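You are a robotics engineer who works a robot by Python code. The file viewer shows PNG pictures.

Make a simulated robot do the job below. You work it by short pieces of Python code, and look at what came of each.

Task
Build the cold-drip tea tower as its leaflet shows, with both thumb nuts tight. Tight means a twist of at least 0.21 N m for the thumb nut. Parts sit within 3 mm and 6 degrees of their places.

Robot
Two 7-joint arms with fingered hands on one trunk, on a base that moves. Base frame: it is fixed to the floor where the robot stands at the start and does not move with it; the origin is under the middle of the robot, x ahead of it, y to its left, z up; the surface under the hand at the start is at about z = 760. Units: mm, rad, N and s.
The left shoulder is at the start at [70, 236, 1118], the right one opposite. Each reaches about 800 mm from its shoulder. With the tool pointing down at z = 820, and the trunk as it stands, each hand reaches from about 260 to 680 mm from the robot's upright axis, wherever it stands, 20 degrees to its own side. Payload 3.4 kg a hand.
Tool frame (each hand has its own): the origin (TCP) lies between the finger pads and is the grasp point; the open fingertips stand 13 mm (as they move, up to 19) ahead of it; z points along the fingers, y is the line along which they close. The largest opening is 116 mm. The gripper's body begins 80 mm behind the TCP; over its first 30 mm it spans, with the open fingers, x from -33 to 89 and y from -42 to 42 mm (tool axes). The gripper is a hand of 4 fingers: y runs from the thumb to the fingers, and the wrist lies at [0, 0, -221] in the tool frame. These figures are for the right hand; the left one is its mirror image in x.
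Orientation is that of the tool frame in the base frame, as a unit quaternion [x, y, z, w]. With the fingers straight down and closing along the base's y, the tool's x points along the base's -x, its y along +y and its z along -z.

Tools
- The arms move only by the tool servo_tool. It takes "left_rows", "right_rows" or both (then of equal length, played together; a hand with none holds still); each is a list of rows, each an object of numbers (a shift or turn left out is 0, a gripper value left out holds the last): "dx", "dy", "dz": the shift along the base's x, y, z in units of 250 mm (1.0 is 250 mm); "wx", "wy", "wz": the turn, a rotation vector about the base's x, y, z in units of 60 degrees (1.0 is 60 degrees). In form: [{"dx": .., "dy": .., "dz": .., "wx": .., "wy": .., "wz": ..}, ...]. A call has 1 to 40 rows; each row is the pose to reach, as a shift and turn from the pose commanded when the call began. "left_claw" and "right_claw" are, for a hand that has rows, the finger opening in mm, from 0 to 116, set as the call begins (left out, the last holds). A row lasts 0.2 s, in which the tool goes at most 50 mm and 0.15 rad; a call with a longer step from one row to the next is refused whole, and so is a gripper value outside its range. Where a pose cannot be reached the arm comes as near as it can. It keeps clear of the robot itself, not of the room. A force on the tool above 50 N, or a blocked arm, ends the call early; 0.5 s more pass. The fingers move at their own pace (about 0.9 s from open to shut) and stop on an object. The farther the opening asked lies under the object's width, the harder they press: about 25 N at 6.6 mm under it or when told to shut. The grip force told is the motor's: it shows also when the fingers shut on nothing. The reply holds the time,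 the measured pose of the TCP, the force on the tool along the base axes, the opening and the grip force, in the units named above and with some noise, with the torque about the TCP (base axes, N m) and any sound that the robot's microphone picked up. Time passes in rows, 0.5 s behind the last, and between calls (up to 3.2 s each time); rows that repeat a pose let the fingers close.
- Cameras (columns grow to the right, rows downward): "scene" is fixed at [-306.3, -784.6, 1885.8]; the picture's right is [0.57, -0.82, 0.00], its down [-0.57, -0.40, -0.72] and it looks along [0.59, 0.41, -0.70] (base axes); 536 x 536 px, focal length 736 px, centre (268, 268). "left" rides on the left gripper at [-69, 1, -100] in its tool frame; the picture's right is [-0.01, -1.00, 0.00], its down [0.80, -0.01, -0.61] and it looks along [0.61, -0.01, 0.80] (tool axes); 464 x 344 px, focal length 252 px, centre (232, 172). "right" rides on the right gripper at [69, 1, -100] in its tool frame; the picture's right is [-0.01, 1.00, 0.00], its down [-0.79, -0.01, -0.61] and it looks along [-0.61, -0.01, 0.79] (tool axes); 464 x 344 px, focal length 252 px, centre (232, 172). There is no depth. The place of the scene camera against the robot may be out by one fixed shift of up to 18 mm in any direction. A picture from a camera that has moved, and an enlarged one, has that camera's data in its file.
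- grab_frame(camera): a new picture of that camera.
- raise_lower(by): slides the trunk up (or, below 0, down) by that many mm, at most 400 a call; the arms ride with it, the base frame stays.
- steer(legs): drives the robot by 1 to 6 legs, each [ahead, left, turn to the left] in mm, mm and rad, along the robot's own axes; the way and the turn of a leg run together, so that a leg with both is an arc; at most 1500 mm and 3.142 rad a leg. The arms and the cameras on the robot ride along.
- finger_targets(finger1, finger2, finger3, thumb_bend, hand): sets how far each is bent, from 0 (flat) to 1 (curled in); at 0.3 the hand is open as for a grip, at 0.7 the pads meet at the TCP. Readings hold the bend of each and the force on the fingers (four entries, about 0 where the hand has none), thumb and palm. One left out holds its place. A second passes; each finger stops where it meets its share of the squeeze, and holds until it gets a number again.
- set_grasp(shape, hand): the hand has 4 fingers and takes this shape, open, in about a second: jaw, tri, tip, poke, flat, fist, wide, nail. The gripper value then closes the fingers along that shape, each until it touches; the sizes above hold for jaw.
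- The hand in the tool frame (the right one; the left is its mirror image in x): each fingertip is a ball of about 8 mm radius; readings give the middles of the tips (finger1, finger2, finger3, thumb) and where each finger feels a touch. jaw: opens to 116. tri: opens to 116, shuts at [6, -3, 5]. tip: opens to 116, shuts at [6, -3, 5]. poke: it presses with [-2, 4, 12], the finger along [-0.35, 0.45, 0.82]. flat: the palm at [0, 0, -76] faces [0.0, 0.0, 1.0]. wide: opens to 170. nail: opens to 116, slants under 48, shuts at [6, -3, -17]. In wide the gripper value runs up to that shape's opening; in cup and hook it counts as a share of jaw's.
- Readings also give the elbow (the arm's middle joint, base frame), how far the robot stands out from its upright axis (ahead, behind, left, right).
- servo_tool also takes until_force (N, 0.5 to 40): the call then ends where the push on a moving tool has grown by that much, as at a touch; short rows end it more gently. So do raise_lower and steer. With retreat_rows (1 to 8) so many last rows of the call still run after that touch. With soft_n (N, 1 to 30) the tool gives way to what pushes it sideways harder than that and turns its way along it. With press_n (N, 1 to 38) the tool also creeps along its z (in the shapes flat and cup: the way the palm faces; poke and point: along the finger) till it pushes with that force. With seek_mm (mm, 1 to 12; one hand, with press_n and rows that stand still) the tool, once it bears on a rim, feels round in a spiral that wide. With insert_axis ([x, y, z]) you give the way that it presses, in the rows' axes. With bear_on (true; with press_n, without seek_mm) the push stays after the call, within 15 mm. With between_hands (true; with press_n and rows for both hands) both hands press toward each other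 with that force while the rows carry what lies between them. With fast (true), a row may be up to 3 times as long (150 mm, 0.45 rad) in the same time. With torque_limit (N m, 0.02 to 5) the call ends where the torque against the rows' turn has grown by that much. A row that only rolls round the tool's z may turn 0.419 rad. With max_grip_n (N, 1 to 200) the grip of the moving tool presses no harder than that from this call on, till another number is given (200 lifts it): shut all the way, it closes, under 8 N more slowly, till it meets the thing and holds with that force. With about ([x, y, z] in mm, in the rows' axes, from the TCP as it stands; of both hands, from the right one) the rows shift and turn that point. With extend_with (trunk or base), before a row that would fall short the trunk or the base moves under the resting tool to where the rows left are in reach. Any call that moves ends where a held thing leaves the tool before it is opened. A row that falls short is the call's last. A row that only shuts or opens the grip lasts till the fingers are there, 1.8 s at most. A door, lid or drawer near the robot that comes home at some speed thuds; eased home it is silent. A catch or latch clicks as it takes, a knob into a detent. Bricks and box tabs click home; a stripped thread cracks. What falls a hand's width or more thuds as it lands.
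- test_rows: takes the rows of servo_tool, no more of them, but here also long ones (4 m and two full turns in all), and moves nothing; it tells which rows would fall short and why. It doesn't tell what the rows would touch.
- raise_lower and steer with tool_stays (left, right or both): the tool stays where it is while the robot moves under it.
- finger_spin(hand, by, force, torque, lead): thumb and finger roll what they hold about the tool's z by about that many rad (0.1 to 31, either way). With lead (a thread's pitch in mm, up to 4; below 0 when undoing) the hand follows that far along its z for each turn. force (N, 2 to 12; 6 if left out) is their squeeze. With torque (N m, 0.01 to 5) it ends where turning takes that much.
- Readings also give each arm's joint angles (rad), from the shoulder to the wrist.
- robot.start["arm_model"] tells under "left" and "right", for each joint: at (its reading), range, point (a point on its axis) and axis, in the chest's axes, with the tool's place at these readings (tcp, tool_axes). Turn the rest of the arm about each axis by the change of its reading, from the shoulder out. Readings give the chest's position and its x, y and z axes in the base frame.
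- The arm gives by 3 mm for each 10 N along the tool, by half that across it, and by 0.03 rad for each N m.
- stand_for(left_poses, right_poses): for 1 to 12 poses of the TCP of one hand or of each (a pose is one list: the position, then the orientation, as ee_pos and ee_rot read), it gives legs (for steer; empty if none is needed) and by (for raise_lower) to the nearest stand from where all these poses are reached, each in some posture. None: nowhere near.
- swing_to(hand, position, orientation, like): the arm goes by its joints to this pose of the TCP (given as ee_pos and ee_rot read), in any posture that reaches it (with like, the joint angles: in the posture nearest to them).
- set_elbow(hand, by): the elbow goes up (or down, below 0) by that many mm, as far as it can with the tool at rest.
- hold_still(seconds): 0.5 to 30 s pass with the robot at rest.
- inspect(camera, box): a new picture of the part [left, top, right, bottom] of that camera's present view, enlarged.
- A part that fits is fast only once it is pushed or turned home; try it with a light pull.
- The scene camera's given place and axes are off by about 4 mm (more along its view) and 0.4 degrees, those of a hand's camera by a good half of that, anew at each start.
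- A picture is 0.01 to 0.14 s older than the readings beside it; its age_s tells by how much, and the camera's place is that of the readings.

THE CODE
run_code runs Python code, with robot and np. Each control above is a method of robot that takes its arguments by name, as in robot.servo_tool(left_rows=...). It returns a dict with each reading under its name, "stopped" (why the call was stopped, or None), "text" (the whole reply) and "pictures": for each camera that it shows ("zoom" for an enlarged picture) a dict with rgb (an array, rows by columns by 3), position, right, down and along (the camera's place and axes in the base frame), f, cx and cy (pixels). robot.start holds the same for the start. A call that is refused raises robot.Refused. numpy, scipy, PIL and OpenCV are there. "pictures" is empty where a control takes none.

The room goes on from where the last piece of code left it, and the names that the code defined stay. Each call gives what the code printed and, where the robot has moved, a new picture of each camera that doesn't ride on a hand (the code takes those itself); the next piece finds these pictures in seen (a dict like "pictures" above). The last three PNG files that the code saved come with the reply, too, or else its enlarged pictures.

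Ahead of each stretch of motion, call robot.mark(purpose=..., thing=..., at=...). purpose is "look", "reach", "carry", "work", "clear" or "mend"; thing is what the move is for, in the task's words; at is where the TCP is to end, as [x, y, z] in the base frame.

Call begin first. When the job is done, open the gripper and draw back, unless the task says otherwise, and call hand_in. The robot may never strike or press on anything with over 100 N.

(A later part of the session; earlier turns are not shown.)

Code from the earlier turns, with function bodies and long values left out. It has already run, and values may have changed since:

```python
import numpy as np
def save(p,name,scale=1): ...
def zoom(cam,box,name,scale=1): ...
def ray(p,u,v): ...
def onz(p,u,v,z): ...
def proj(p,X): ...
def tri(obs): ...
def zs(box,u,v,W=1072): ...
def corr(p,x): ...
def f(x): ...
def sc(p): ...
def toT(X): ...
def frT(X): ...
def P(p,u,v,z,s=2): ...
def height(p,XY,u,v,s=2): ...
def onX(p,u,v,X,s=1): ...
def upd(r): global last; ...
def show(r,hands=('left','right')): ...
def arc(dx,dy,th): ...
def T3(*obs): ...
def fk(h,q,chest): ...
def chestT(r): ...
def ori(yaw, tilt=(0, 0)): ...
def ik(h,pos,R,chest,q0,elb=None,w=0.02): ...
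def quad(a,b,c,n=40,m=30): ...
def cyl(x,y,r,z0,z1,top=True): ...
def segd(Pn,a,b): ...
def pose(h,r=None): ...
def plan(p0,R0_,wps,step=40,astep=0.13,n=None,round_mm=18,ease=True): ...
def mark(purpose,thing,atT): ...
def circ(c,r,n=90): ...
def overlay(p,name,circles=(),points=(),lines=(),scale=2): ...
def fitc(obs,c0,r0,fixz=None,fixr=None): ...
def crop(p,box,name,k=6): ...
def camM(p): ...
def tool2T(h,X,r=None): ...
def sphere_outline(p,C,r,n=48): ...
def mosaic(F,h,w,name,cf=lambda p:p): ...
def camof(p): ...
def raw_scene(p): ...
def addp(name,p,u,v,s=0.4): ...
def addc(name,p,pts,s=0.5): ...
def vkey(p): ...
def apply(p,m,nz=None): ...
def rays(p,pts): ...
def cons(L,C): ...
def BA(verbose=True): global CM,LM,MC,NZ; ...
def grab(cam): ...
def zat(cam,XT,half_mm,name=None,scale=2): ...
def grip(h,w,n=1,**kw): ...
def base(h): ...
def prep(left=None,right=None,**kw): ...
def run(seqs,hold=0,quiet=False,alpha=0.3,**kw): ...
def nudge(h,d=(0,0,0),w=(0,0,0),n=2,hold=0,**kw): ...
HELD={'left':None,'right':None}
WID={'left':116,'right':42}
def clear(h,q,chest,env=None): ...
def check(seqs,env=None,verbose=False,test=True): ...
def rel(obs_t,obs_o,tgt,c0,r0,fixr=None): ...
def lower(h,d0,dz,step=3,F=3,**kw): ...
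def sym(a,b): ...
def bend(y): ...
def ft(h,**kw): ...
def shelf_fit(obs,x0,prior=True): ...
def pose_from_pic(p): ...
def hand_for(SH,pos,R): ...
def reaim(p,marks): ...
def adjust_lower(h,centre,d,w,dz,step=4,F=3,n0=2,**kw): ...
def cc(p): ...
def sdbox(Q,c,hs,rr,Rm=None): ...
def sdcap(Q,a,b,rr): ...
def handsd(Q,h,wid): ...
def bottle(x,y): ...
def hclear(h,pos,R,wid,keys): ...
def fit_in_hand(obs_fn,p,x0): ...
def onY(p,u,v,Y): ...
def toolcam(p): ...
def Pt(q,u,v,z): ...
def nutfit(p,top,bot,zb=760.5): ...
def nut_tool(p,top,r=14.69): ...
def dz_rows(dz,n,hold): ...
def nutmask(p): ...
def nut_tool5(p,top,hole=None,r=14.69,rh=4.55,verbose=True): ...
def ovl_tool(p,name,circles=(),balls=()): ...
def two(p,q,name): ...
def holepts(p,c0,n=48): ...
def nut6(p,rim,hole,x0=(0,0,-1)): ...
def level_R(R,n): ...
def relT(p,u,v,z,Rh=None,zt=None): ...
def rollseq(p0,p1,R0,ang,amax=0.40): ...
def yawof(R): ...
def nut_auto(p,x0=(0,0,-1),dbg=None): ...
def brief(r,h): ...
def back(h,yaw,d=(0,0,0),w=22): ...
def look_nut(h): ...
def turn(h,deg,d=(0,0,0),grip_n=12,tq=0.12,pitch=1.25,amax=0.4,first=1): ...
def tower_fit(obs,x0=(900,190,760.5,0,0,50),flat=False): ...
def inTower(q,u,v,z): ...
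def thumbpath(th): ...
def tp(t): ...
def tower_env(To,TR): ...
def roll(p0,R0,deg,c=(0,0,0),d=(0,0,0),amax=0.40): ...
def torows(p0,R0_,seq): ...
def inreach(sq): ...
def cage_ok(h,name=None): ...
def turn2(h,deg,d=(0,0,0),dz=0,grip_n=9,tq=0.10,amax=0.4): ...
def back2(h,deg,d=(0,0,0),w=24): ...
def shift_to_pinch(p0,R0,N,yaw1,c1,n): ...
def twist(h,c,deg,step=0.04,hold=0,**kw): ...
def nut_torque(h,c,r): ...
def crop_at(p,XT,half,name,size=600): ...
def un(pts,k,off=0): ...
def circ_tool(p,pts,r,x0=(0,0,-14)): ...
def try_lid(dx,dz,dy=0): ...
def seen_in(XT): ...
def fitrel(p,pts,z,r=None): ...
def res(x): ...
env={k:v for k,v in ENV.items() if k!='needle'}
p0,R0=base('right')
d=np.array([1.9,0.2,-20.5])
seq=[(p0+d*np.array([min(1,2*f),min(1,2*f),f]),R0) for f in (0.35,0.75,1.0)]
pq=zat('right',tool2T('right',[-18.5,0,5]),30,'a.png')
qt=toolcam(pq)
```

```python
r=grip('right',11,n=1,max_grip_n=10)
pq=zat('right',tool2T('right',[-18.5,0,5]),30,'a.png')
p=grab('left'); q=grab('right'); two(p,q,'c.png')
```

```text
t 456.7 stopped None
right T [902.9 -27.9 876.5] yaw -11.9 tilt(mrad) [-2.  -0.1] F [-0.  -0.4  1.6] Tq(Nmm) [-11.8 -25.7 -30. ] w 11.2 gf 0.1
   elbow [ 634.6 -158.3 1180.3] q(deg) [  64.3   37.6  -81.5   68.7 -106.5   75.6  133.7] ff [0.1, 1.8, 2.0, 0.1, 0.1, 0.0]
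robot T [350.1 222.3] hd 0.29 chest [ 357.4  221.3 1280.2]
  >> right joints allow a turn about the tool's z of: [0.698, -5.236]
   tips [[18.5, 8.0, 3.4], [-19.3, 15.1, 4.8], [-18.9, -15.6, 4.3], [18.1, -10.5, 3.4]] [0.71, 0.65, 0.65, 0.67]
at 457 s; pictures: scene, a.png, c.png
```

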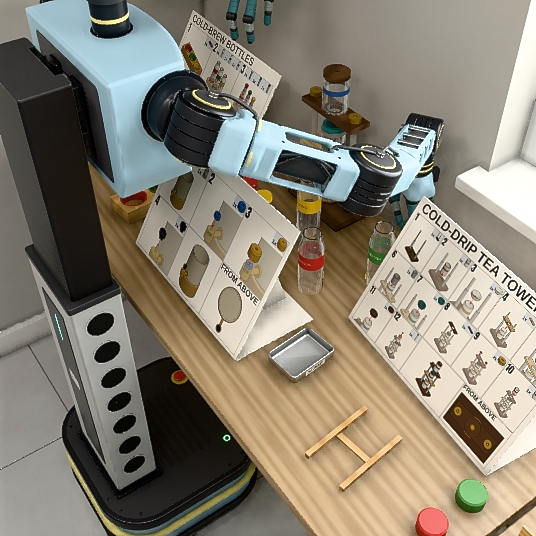

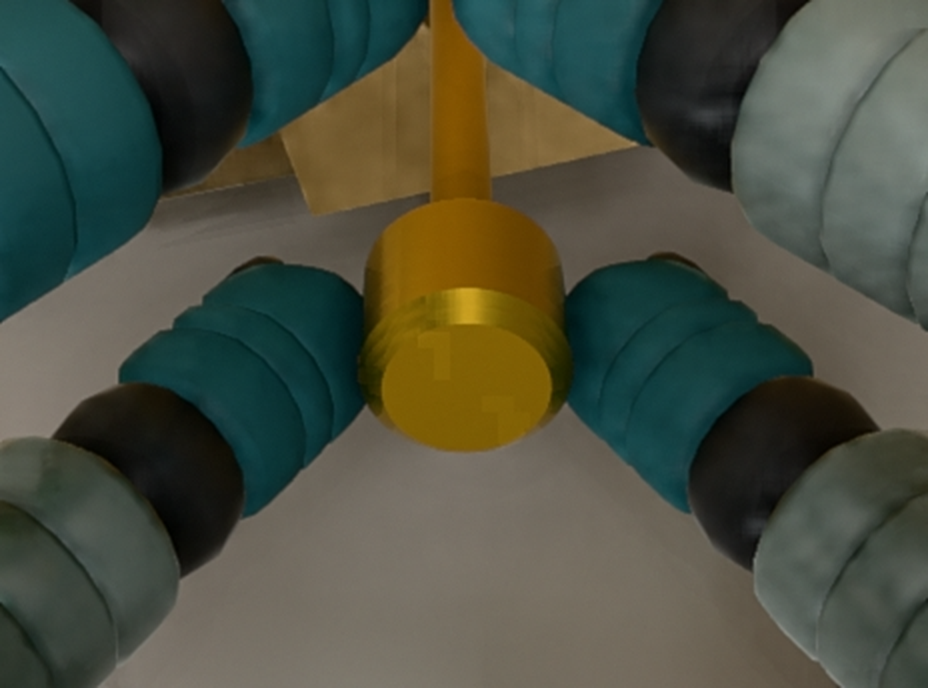

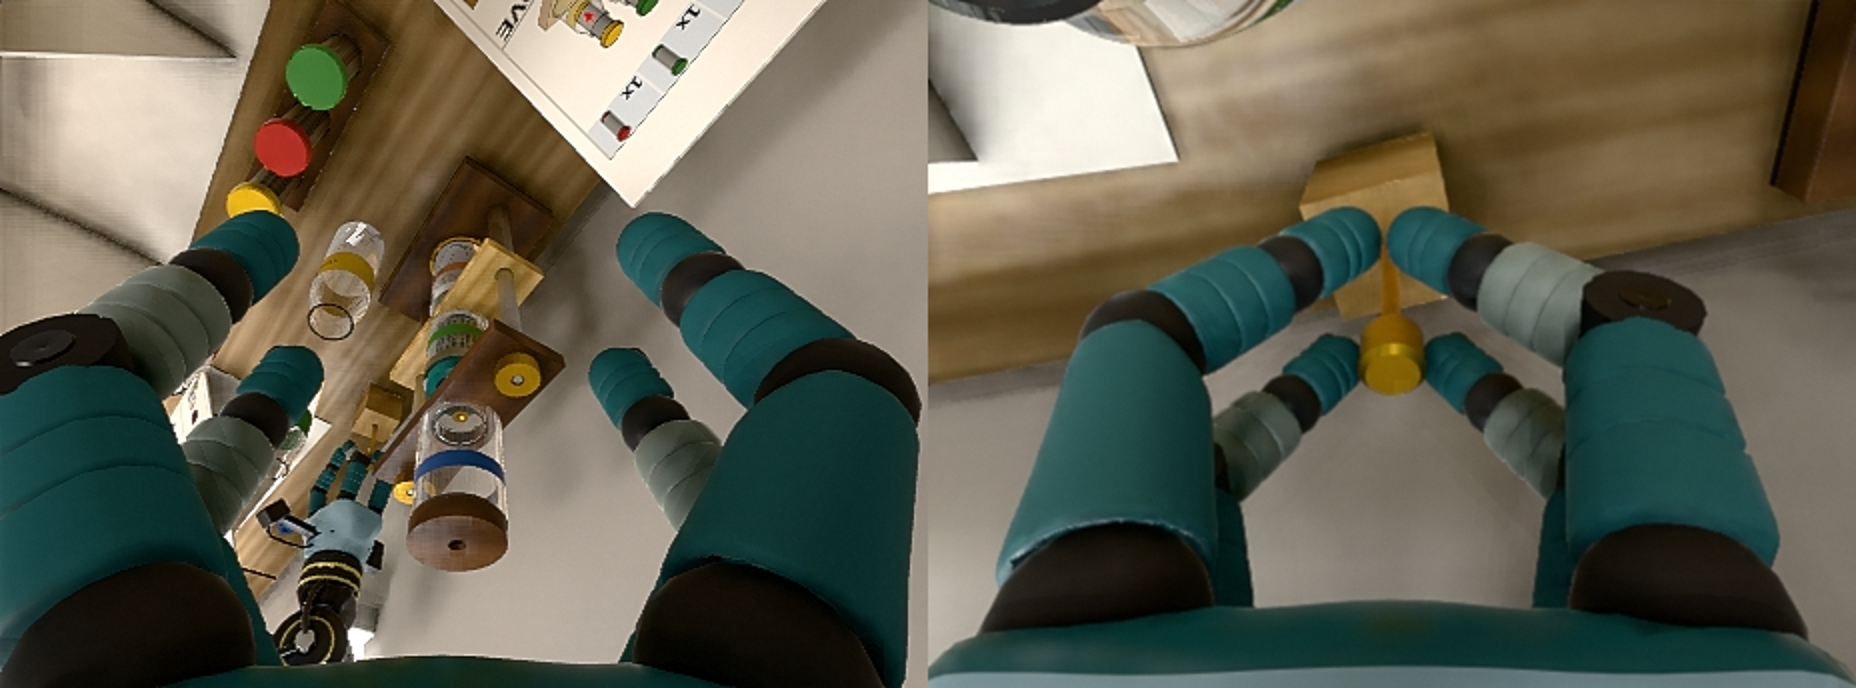

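```python
r=grip('right',0,n=1,max_grip_n=8)
pq=zat('right',tool2T('right',[-18.5,0,12]),30,'a.png')
pn=zat('left',(915,-32,850),50,'b.png')
```

```text
t 457.7 stopped None
right T [902.8 -28.1 876.3] yaw -11.9 tilt(mrad) [-2.  -0.1] F [-0.4 -0.1 -0.4] Tq(Nmm) [-22.2   2.4   0. ] w 4.9 gf 8.1
   elbow [ 634.6 -158.3 1180.3] q(deg) [  64.3   37.6  -81.5   68.7 -106.5   75.6  133.7] ff [0.0, 7.4, 7.5, 0.0, 0.1, 0.0]
robot T [350.1 222.3] hd 0.29 chest [ 357.4  221.3 1280.2]
  >> right joints allow a turn about the tool's z of: [0.698, -5.236]
   tips [[19.0, 6.4, 3.5], [-18.9, 13.7, 5.2], [-18.9, -15.6, 4.3], [18.4, -5.7, 2.9]] [0.71, 0.66, 0.65, 0.73]
at 458 s; pictures: scene, a.png, b.png
```

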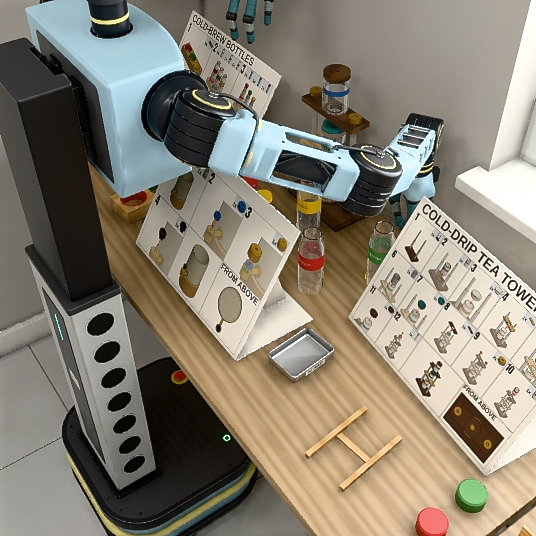

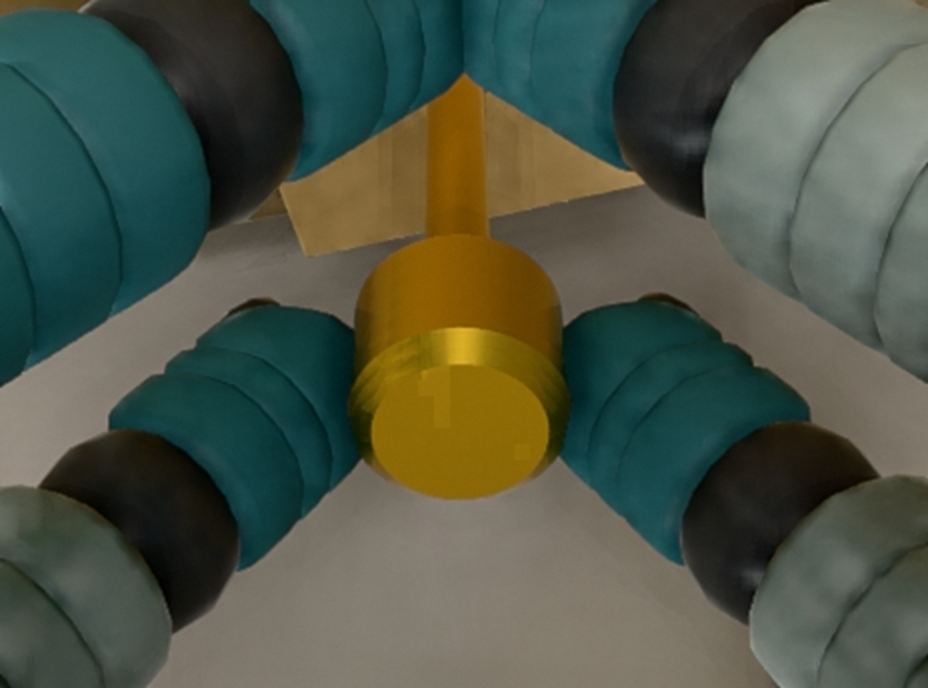

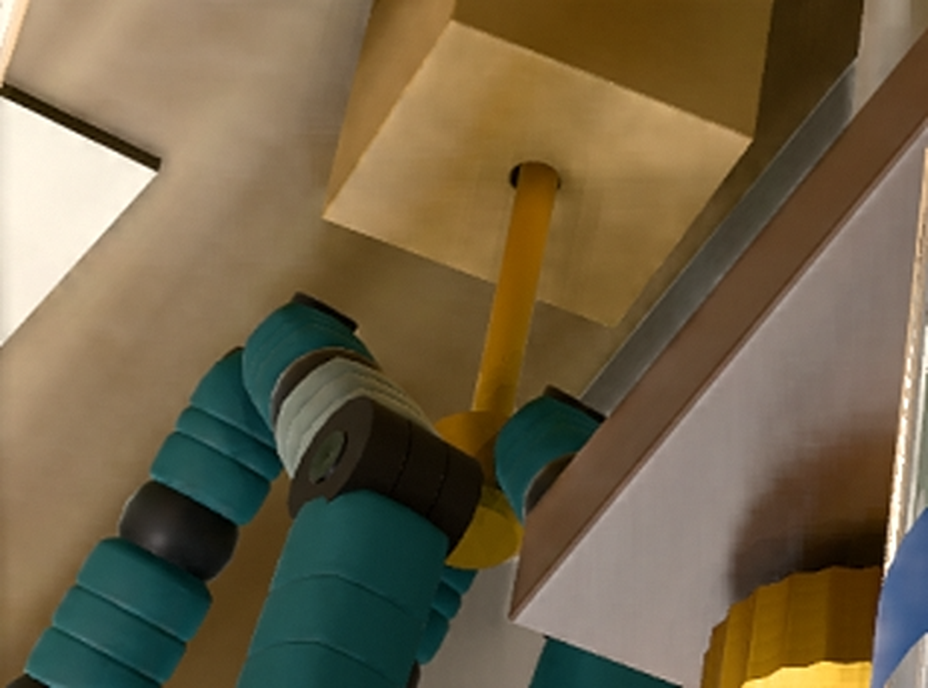

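```python
HOLE=np.array([891.5,223.3,1117.])
HELD['right']=[((-17.5,0,0),(-17.5,0,116),4)]; WID['right']=12
p0,R0=base('right')
for yaw in (-12,10,30):
    Ri=ori(yaw); tI=HOLE-Ri.apply([-17.5,0,0])
    sq=prep(right=[(p0+[0,0,70],None),((897,-18,1080),None),((tI[0]+3,90,1240),None),((tI[0],tI[1],1248),Ri)],step=36)
    print(yaw,tI); check(sq,env=env)
```

```text
-12 [ 874.4  226.9 1117. ]
right 17 rows; min clear [((10, 'held0', 'blue'), 14, np.float64(0.0)), ((11, 'held0', 'blue'), 15, np.float64(0.0)), ((12, 'held0', 'blue'), 16, np.float64(0.0))] max err 0.0 end q [104.  -0. -72.  52. -90. 113. 157.] elbow [ 689.   15. 1352.]
test: ['every row is in reach']
10 [ 874.3  220.3 1117. ]
right 17 rows; min clear [((10, 'held0', 'blue'), 14, np.float64(0.0)), ((11, 'held0', 'blue'), 15, np.float64(0.0)), ((12, 'held0', 'blue'), 16, np.float64(0.0))] max err 0.0 end q [104.   1. -72.  54. -90. 113. 135.] elbow [ 690.    8. 1351.]
test: ['every row is in reach']
30 [ 876.3  214.6 1117. ]
right 19 rows; min clear [((10, 'held0', 'blue'), 16, np.float64(0.0)), ((11, 'held0', 'blue'), 17, np.float64(0.0)), ((12, 'held0', 'blue'), 18, np.float64(0.0))] max err 0.0 end q [104.   2. -72.  54. -90. 113. 114.] elbow [ 690.    4. 1351.]
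test: ['every row is in reach']
at 458 s; pictures: scene
```

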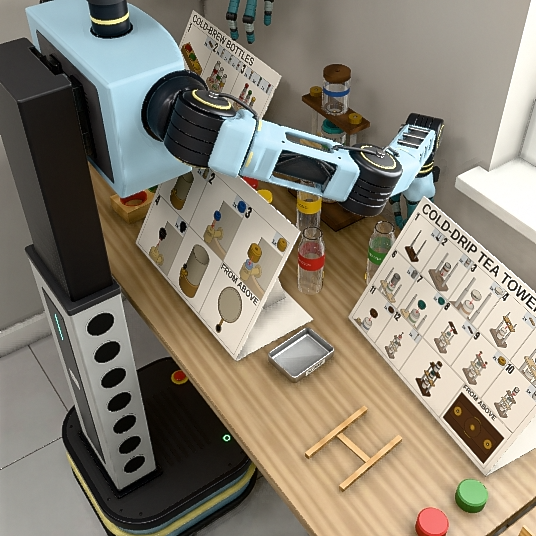

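```python
RI=ori(30); tI=HOLE-RI.apply([-17.5,0,0])
mark('carry','brass needle',(tI[0],tI[1],1131))
p0,R0=base('right')
seq=[(p0+np.array([0,0,z]),R0) for z in (5,14,26,40,55,68)]
r=run({'right':seq})
pn=zat('left',(918,-32,860),80,'b.png')
p=grab('left'); q=grab('right'); two(p,q,'c.png')
```

```text
t 459.5 stopped None
right T [903.1 -29.4 945. ] yaw -11.9 tilt(mrad) [0. 0.] F [-0.3  0.3 -0.3] Tq(Nmm) [18.7  7.   0. ] w 5.0 gf 8.1
   elbow [ 636.1 -173.8 1205.5] q(deg) [  69.7   41.6  -78.9   76.2 -104.1   83.7  136. ] ff [0.0, 7.4, 7.5, 0.1, 0.0, 0.0]
robot T [350.1 222.3] hd 0.29 chest [ 357.4  221.3 1280.2]
  >> right joints allow a turn about the tool's z of: [0.698, -5.236]
at 460 s; pictures: scene, b.png, c.png
```

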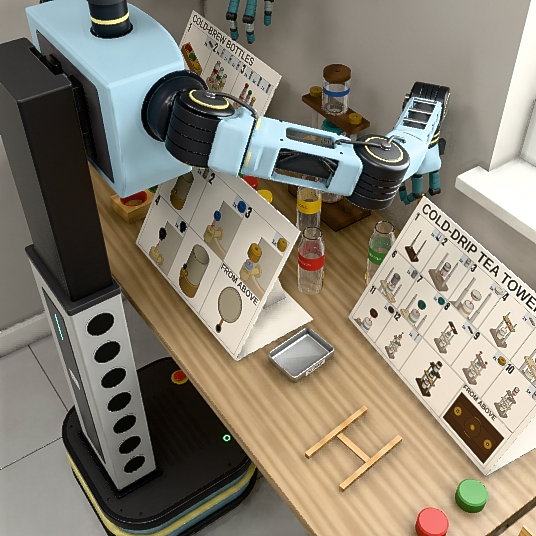

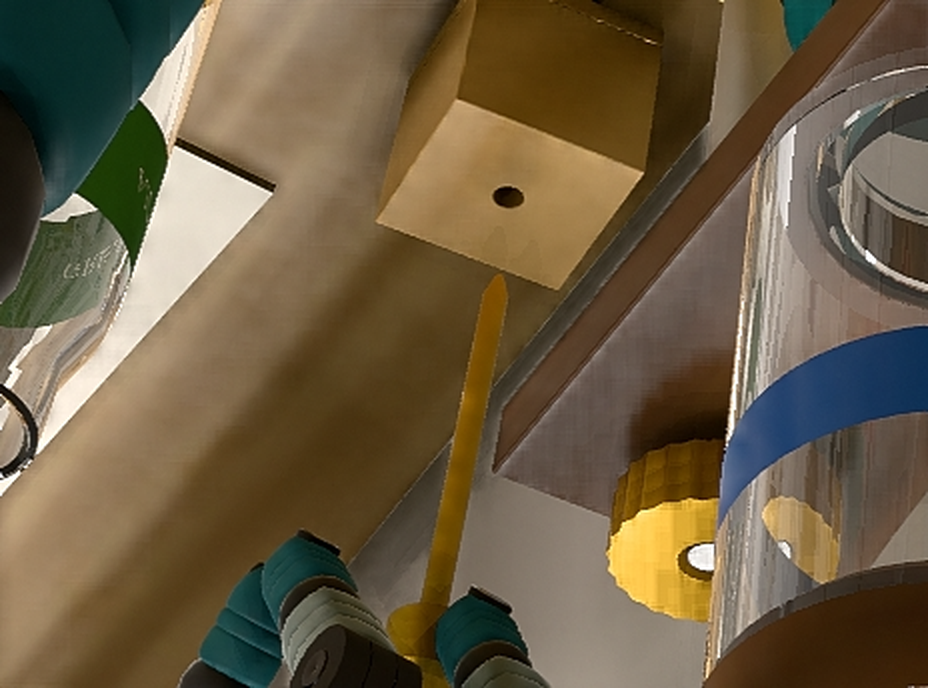

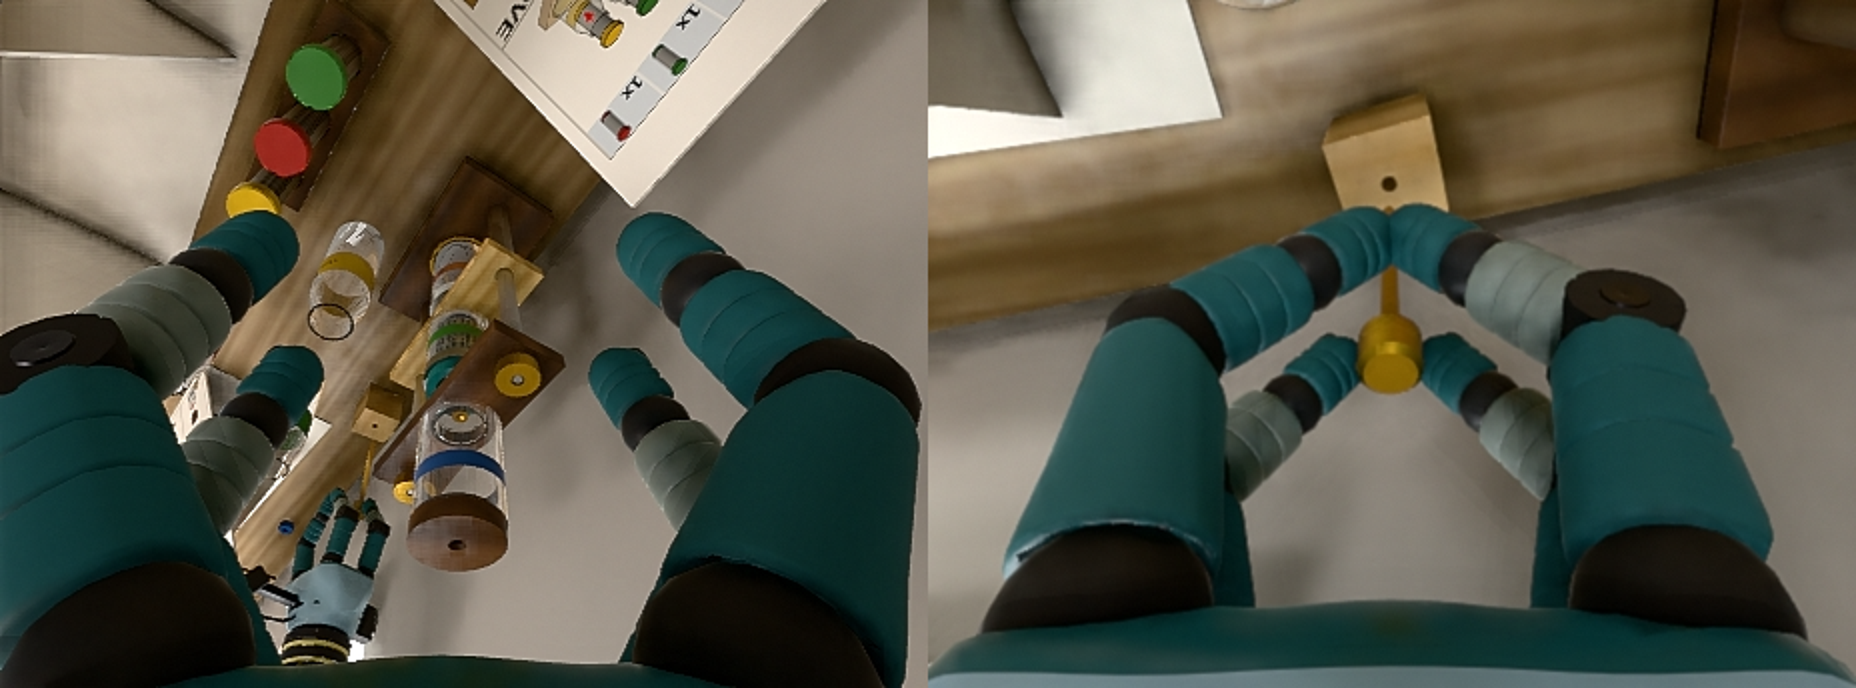

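```python
pq=zat('right',tool2T('right',[-17.5,0,60]),70,'a.png')
A=cc(pn)
pR,RR=pose('right')
hd=tool2T('right',[-17.1,0,-2]); print('head top',hd)
print('block hole',P(A,508,197,810))
print('tip',height(A,hd[:2],499,273),'shaft top',height(A,hd[:2],436,600))
```

```text
head top [919.8 -33.  947. ]
block hole [918.9 -34.5 810. ]
tip [919.7 -33.  835.2] shaft top [919.6 -33.1 926.1]
at 460 s; pictures: a.png
```

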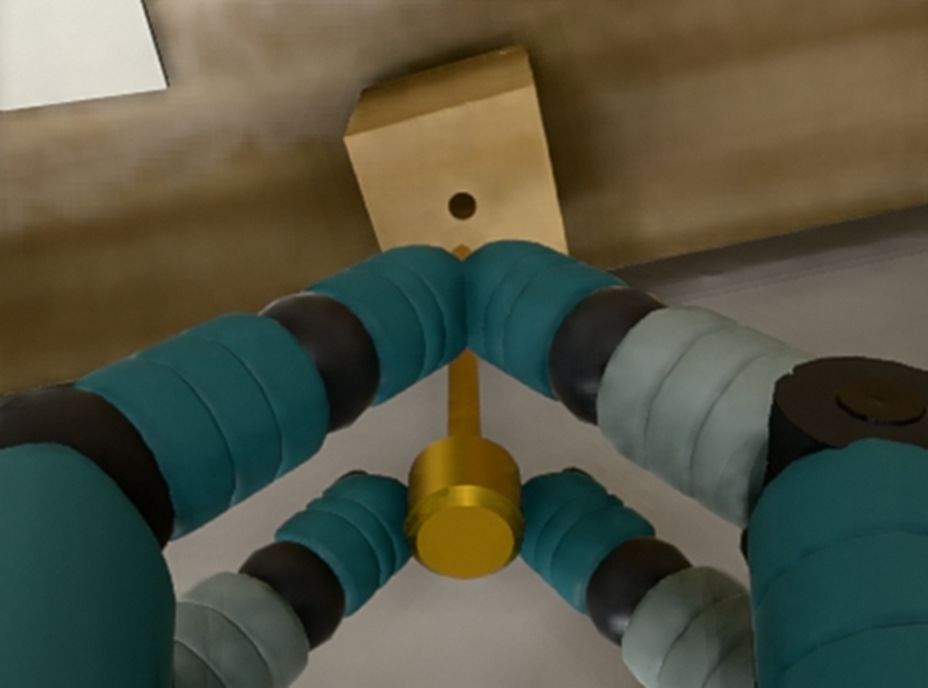

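```python
qt=toolcam(pq)
for z in (108,110,112): print(z,Pt(qt,462,245,z).round(2))
print('head',Pt(qt,465,541,-2).round(2))
tip,e=T3((cc(pn),499,273),(cc(pq),462,245)); print(tip,e,'tool',RR.inv().apply(tip-pR).round(2))
HELD['right']=[((-17.2,0,0),(-17.2,0,110),4)]
tI=HOLE-RI.apply([-17.2,-0.5,0])
p0,R0=base('right')
sq=prep(right=[((897,-15,1075),None),((tI[0]+5,95,1236),ori(15)),((tI[0],tI[1],1238),RI)],step=36)
check(sq,env=env); print([np.round(p).tolist() for p,R in sq['right']])
```

```text
108 [-15.4  -1.5 108. ]
110 [-16.3  -1.5 110. ]
112 [-17.1  -1.5 112. ]
head [-16.1  -0.5  -2. ]
[919.8 -34.6 833.5] [0.5 0.5] tool [-17.4  -1.6 111.5]
right 15 rows; min clear [((7, 'held0', 'blue'), 12, np.float64(0.0)), ((7, 'held0', 'blue'), 13, np.float64(0.0)), ((8, 'held0', 'blue'), 14, np.float64(0.0))] max err 0.0 end q [102.   2. -71.  56. -91. 113. 115.] elbow [ 693.    1. 1344.]
test: ['every row is in reach']
[[902.0, -27.0, 961.0], [900.0, -23.0, 994.0], [899.0, -20.0, 1027.0], [898.0, -16.0, 1060.0], [895.0, -4.0, 1090.0], [893.0, 14.0, 1117.0], [890.0, 32.0, 1144.0], [888.0, 51.0, 1172.0], [885.0, 70.0, 1199.0], [882.0, 89.0, 1224.0], [881.0, 116.0, 1235.0], [879.0, 149.0, 1237.0], [878.0, 182.0, 1237.0], [877.0, 205.0, 1238.0], [876.0, 215.0, 1238.0]]
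at 460 s; pictures: scene
```

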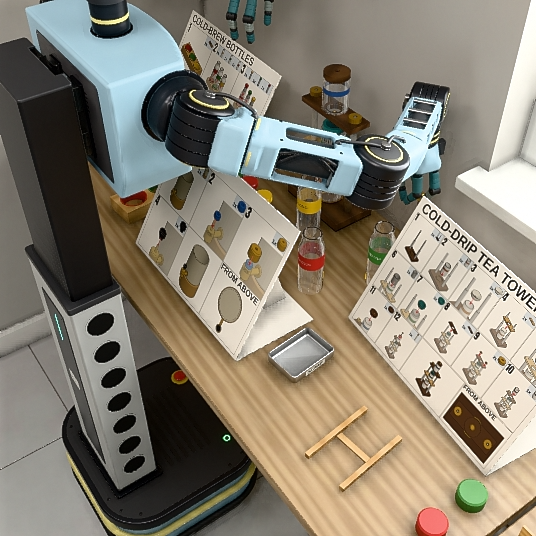

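```python
TIP=np.array([-16.9,-1.5,111.5]); HD=np.array([-16.2,-0.5,-2.0]); nN=(TIP-HD)/np.linalg.norm(TIP-HD)
RI2=level_R(RI,nN)
tI=HOLE+[0,0,13]-RI2.apply(TIP); print(tI)
sq=prep(right=[((897,-15,1075),None),((tI[0]+5,95,1246),ori(15)),(tI,RI2)],step=36)
print(inreach(sq))
r=run(sq)
pn=zat('left',HOLE+[0,0,0],45,'b.png')
pq=zat('right',HOLE+[0,0,10],45,'a.png')
p=grab('left'); q=grab('right'); two(p,q,'c.png')
```

```text
[ 877.2  215.6 1241.6]
True
t 463.8 stopped None
right T [ 877.8  215.8 1242.2] yaw 29.9 tilt(mrad) [-6.2  3.7] F [ 0.3 -0.1 -0.4] Tq(Nmm) [ 16.3 -15.3 -10. ] w 5.0 gf 7.5
   elbow [ 679.7   -7.2 1378.8] q(deg) [110.6   3.9 -87.2  54.7 -74.9 105.  113.5] ff [0.1, 7.3, 7.4, 0.1, 0.0, 0.0]
robot T [350.1 222.3] hd 0.29 chest [ 356.   223.4 1280.8]
  >> right joints allow a turn about the tool's z of: [1.047, -4.887]
at 464 s; pictures: scene, b.png, a.png, c.png
```

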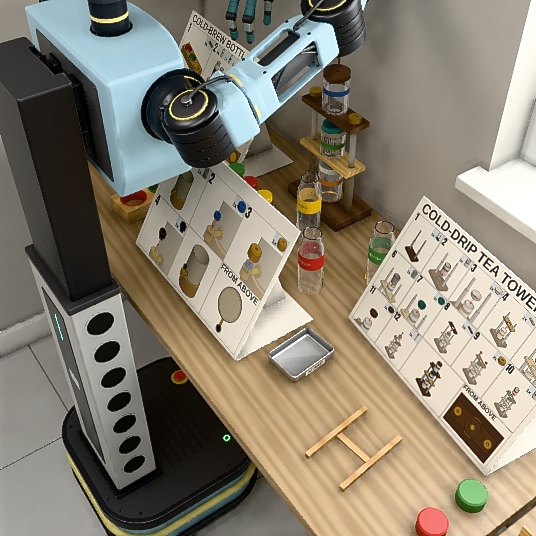

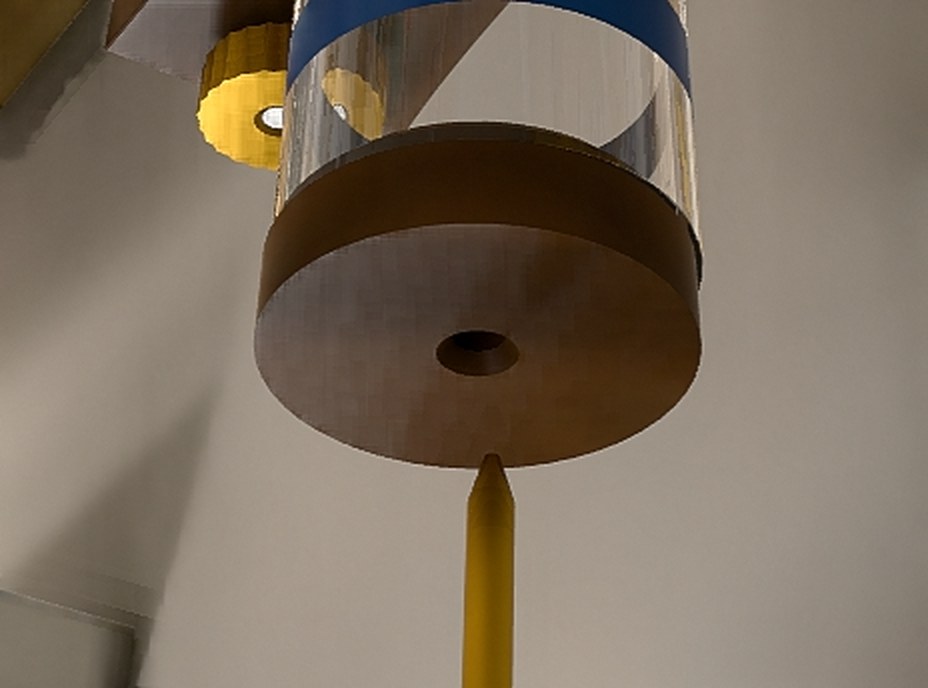

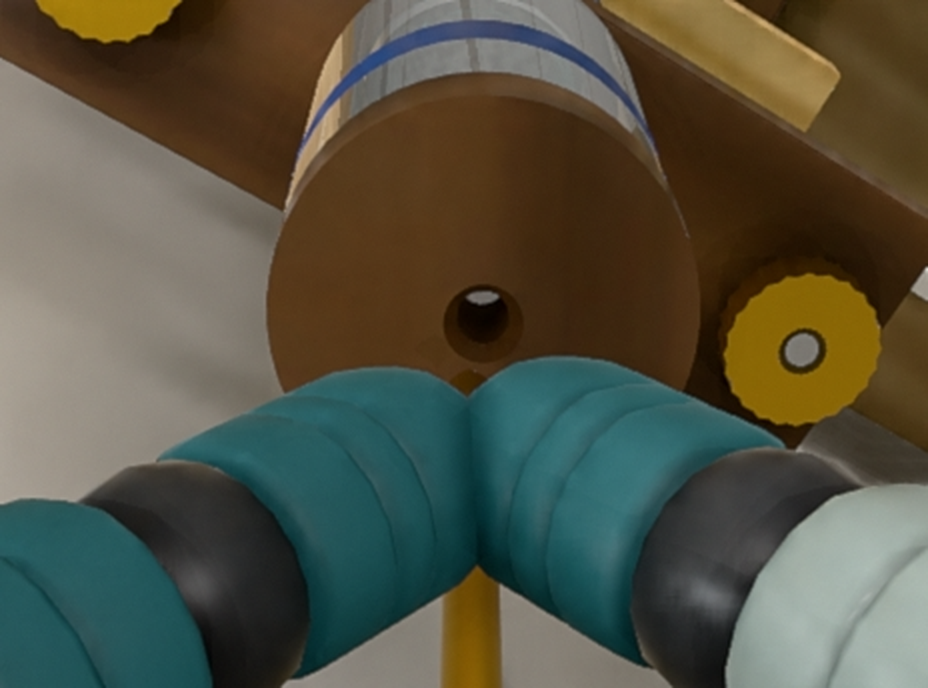

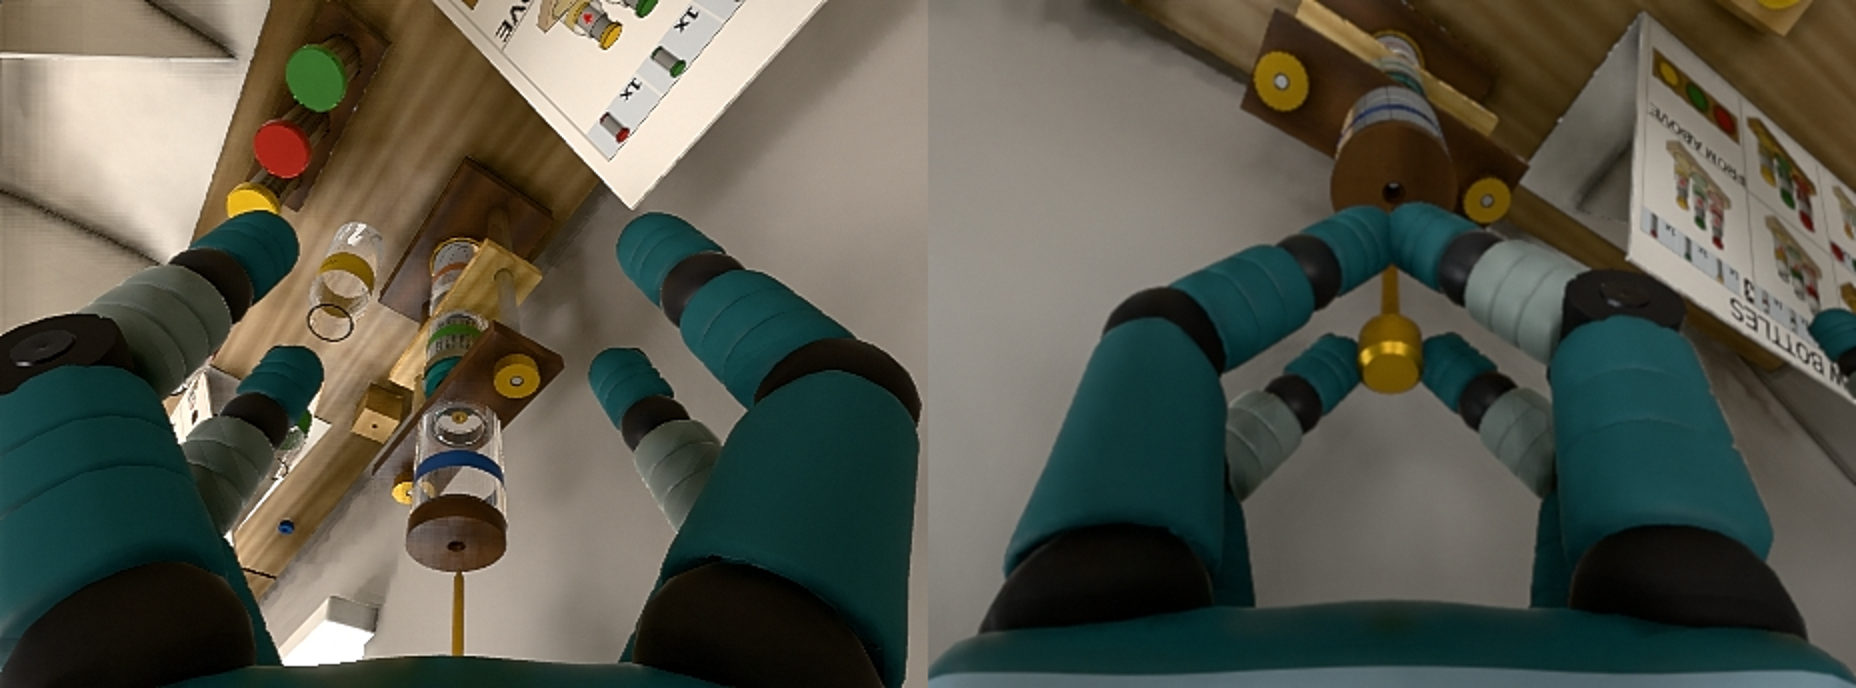

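```python
ps=zat('scene',HOLE+[0,0,15],50,'a.png')
A=cc(pn);B=cc(pq)
h_,e=T3((A,477.5,353),(B,483.5,323)); print('hole',h_.round(2),e)
t_,e=T3((A,491.5,456),(B,470,371)); print('tip',t_.round(2),e)
print('hole-tip',(h_-t_).round(2))
# lateral offsets along the shaft in left picture
d=toT(A['along'])[:2]; d/=np.linalg.norm(d); lat=np.array([-d[1],d[0]])
for u,v in ((491.5,456),(491,510),(487.5,685)):
    X=height(A,h_[:2],u,v); print('left lat',((X[:2]-h_[:2])@lat).round(2),'z',X[2].round(1),lat.round(2))
pl_seat=zat('left',(892,223,1040),45,'b.png')
pS=zat('scene',(892,222,940),110,'c.png')
```

```text
hole [ 890.6  224.8 1118.7] [0.3 0.3]
tip [ 893.1  224.1 1131.3] [0.5 0.5]
hole-tip [ -2.5   0.7 -12.6]
left lat 2.24 z 1132.6 [0.8 0.5]
left lat 2.25 z 1139.4 [0.8 0.5]
left lat 2.06 z 1159.7 [0.8 0.5]
at 464 s; pictures: a.png, b.png, c.png
```

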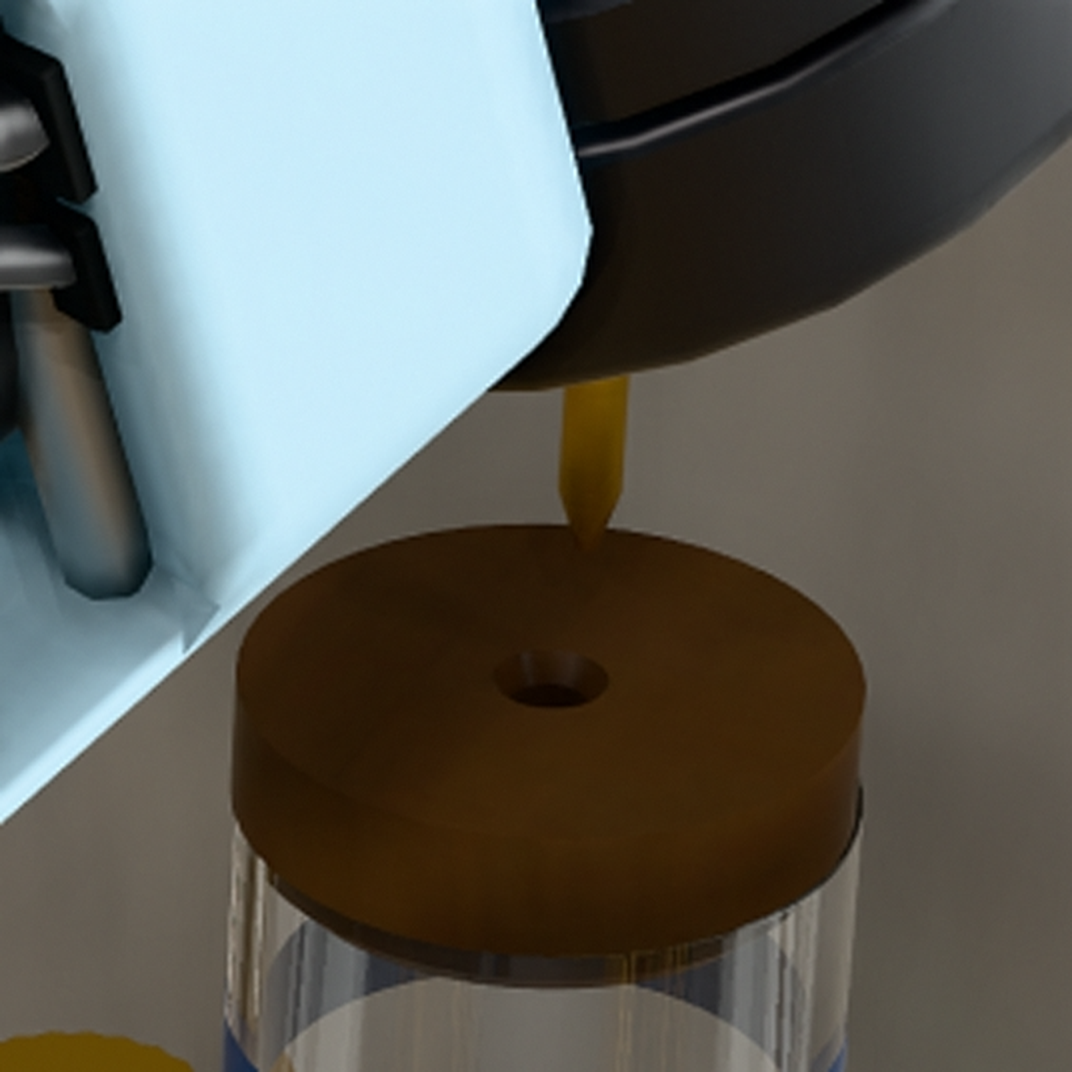

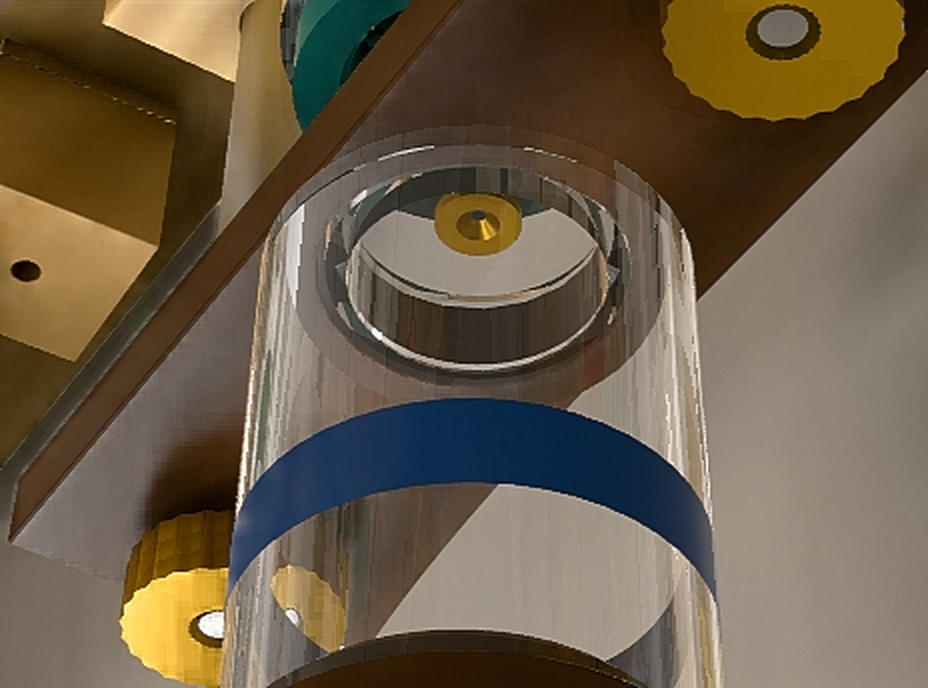

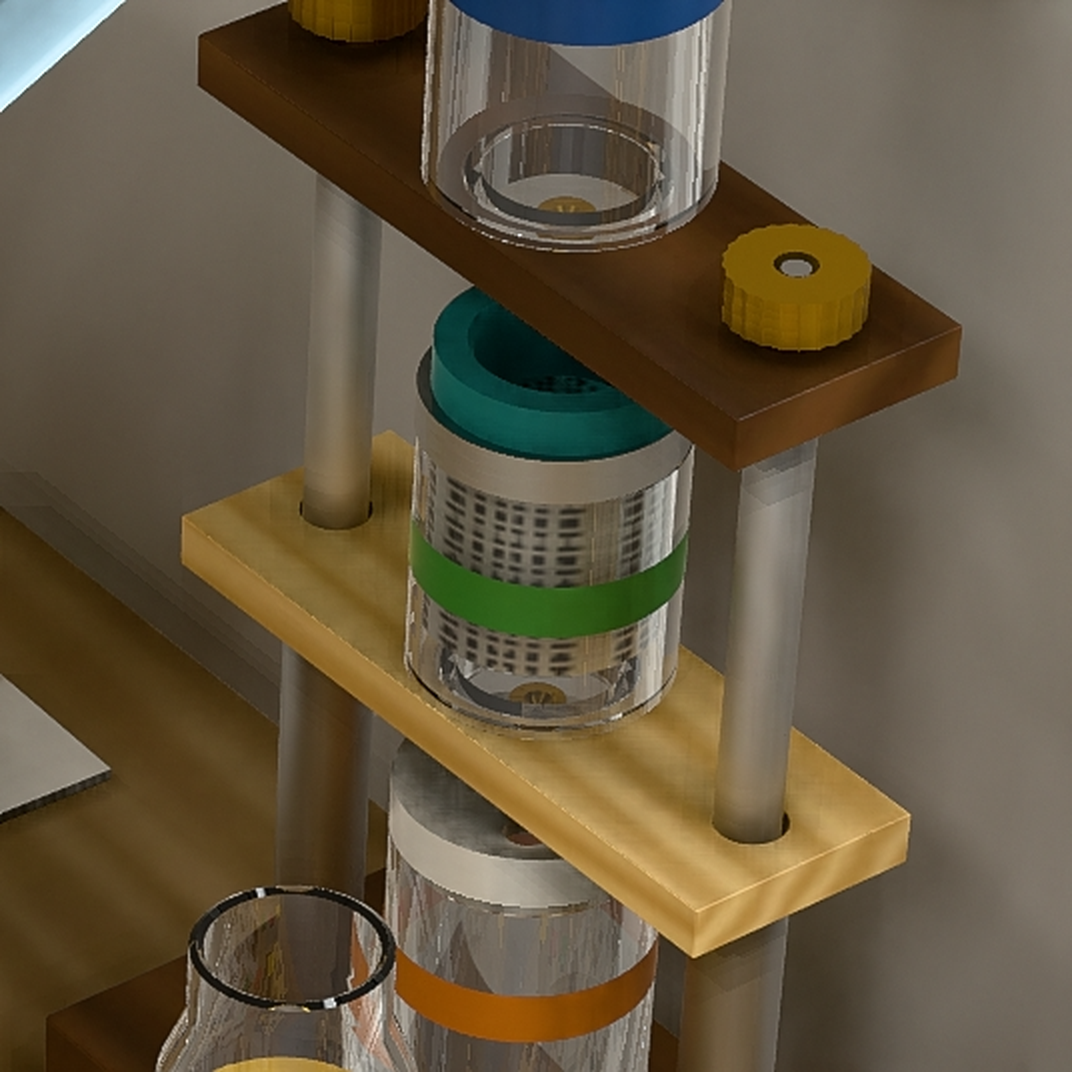

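```python
print('seat',T3((cc(pl_seat),478,225),(cc(pS),566,210)),'hole',T3((cc(pn),477.5,353),(cc(ps),551,679)),'tip',T3((cc(pn),491.5,456),(cc(ps),587,549)))
p0,R0=base('right'); d=np.array([-2.8,0.65,-13.0])
seq=[(p0+d*np.array([min(1,2.5*f),min(1,2.5*f),f]),R0) for f in (0.25,0.6,0.85,1.0)]
r=run({'right':seq},until_force=2.5)
pn=zat('left',HOLE+[0,0,0],45,'b.png')
pq=zat('right',HOLE+[0,0,10],45,'a.png')
ps=zat('scene',HOLE+[0,0,0],50,'c.png')
```

```text
seat (array([ 892.4,  224.9, 1018. ]), array([0.5, 0.5])) hole (array([ 891.5,  224.2, 1118.5]), array([0.3, 0.3])) tip (array([ 894.2,  223.5, 1131.2]), array([0.2, 0.2]))
t 465.1 stopped None
right T [ 874.   216.2 1228.2] yaw 29.9 tilt(mrad) [-6.2  3.7] F [-0.5  0.4 -0.3] Tq(Nmm) [-36.2  39.9  30. ] w 5.0 gf 7.8
   elbow [ 681.8   -9.5 1374.6] q(deg) [109.4   5.5 -87.5  58.7 -75.1 103.4 115.6] ff [0.0, 7.2, 7.4, 0.0, 0.0, 0.0]
robot T [350.1 222.3] hd 0.29 chest [ 356.1  223.4 1280.8]
  >> right joints allow a turn about the tool's z of: [1.047, -4.887]
at 465 s; pictures: scene, b.png, a.png, c.png
```

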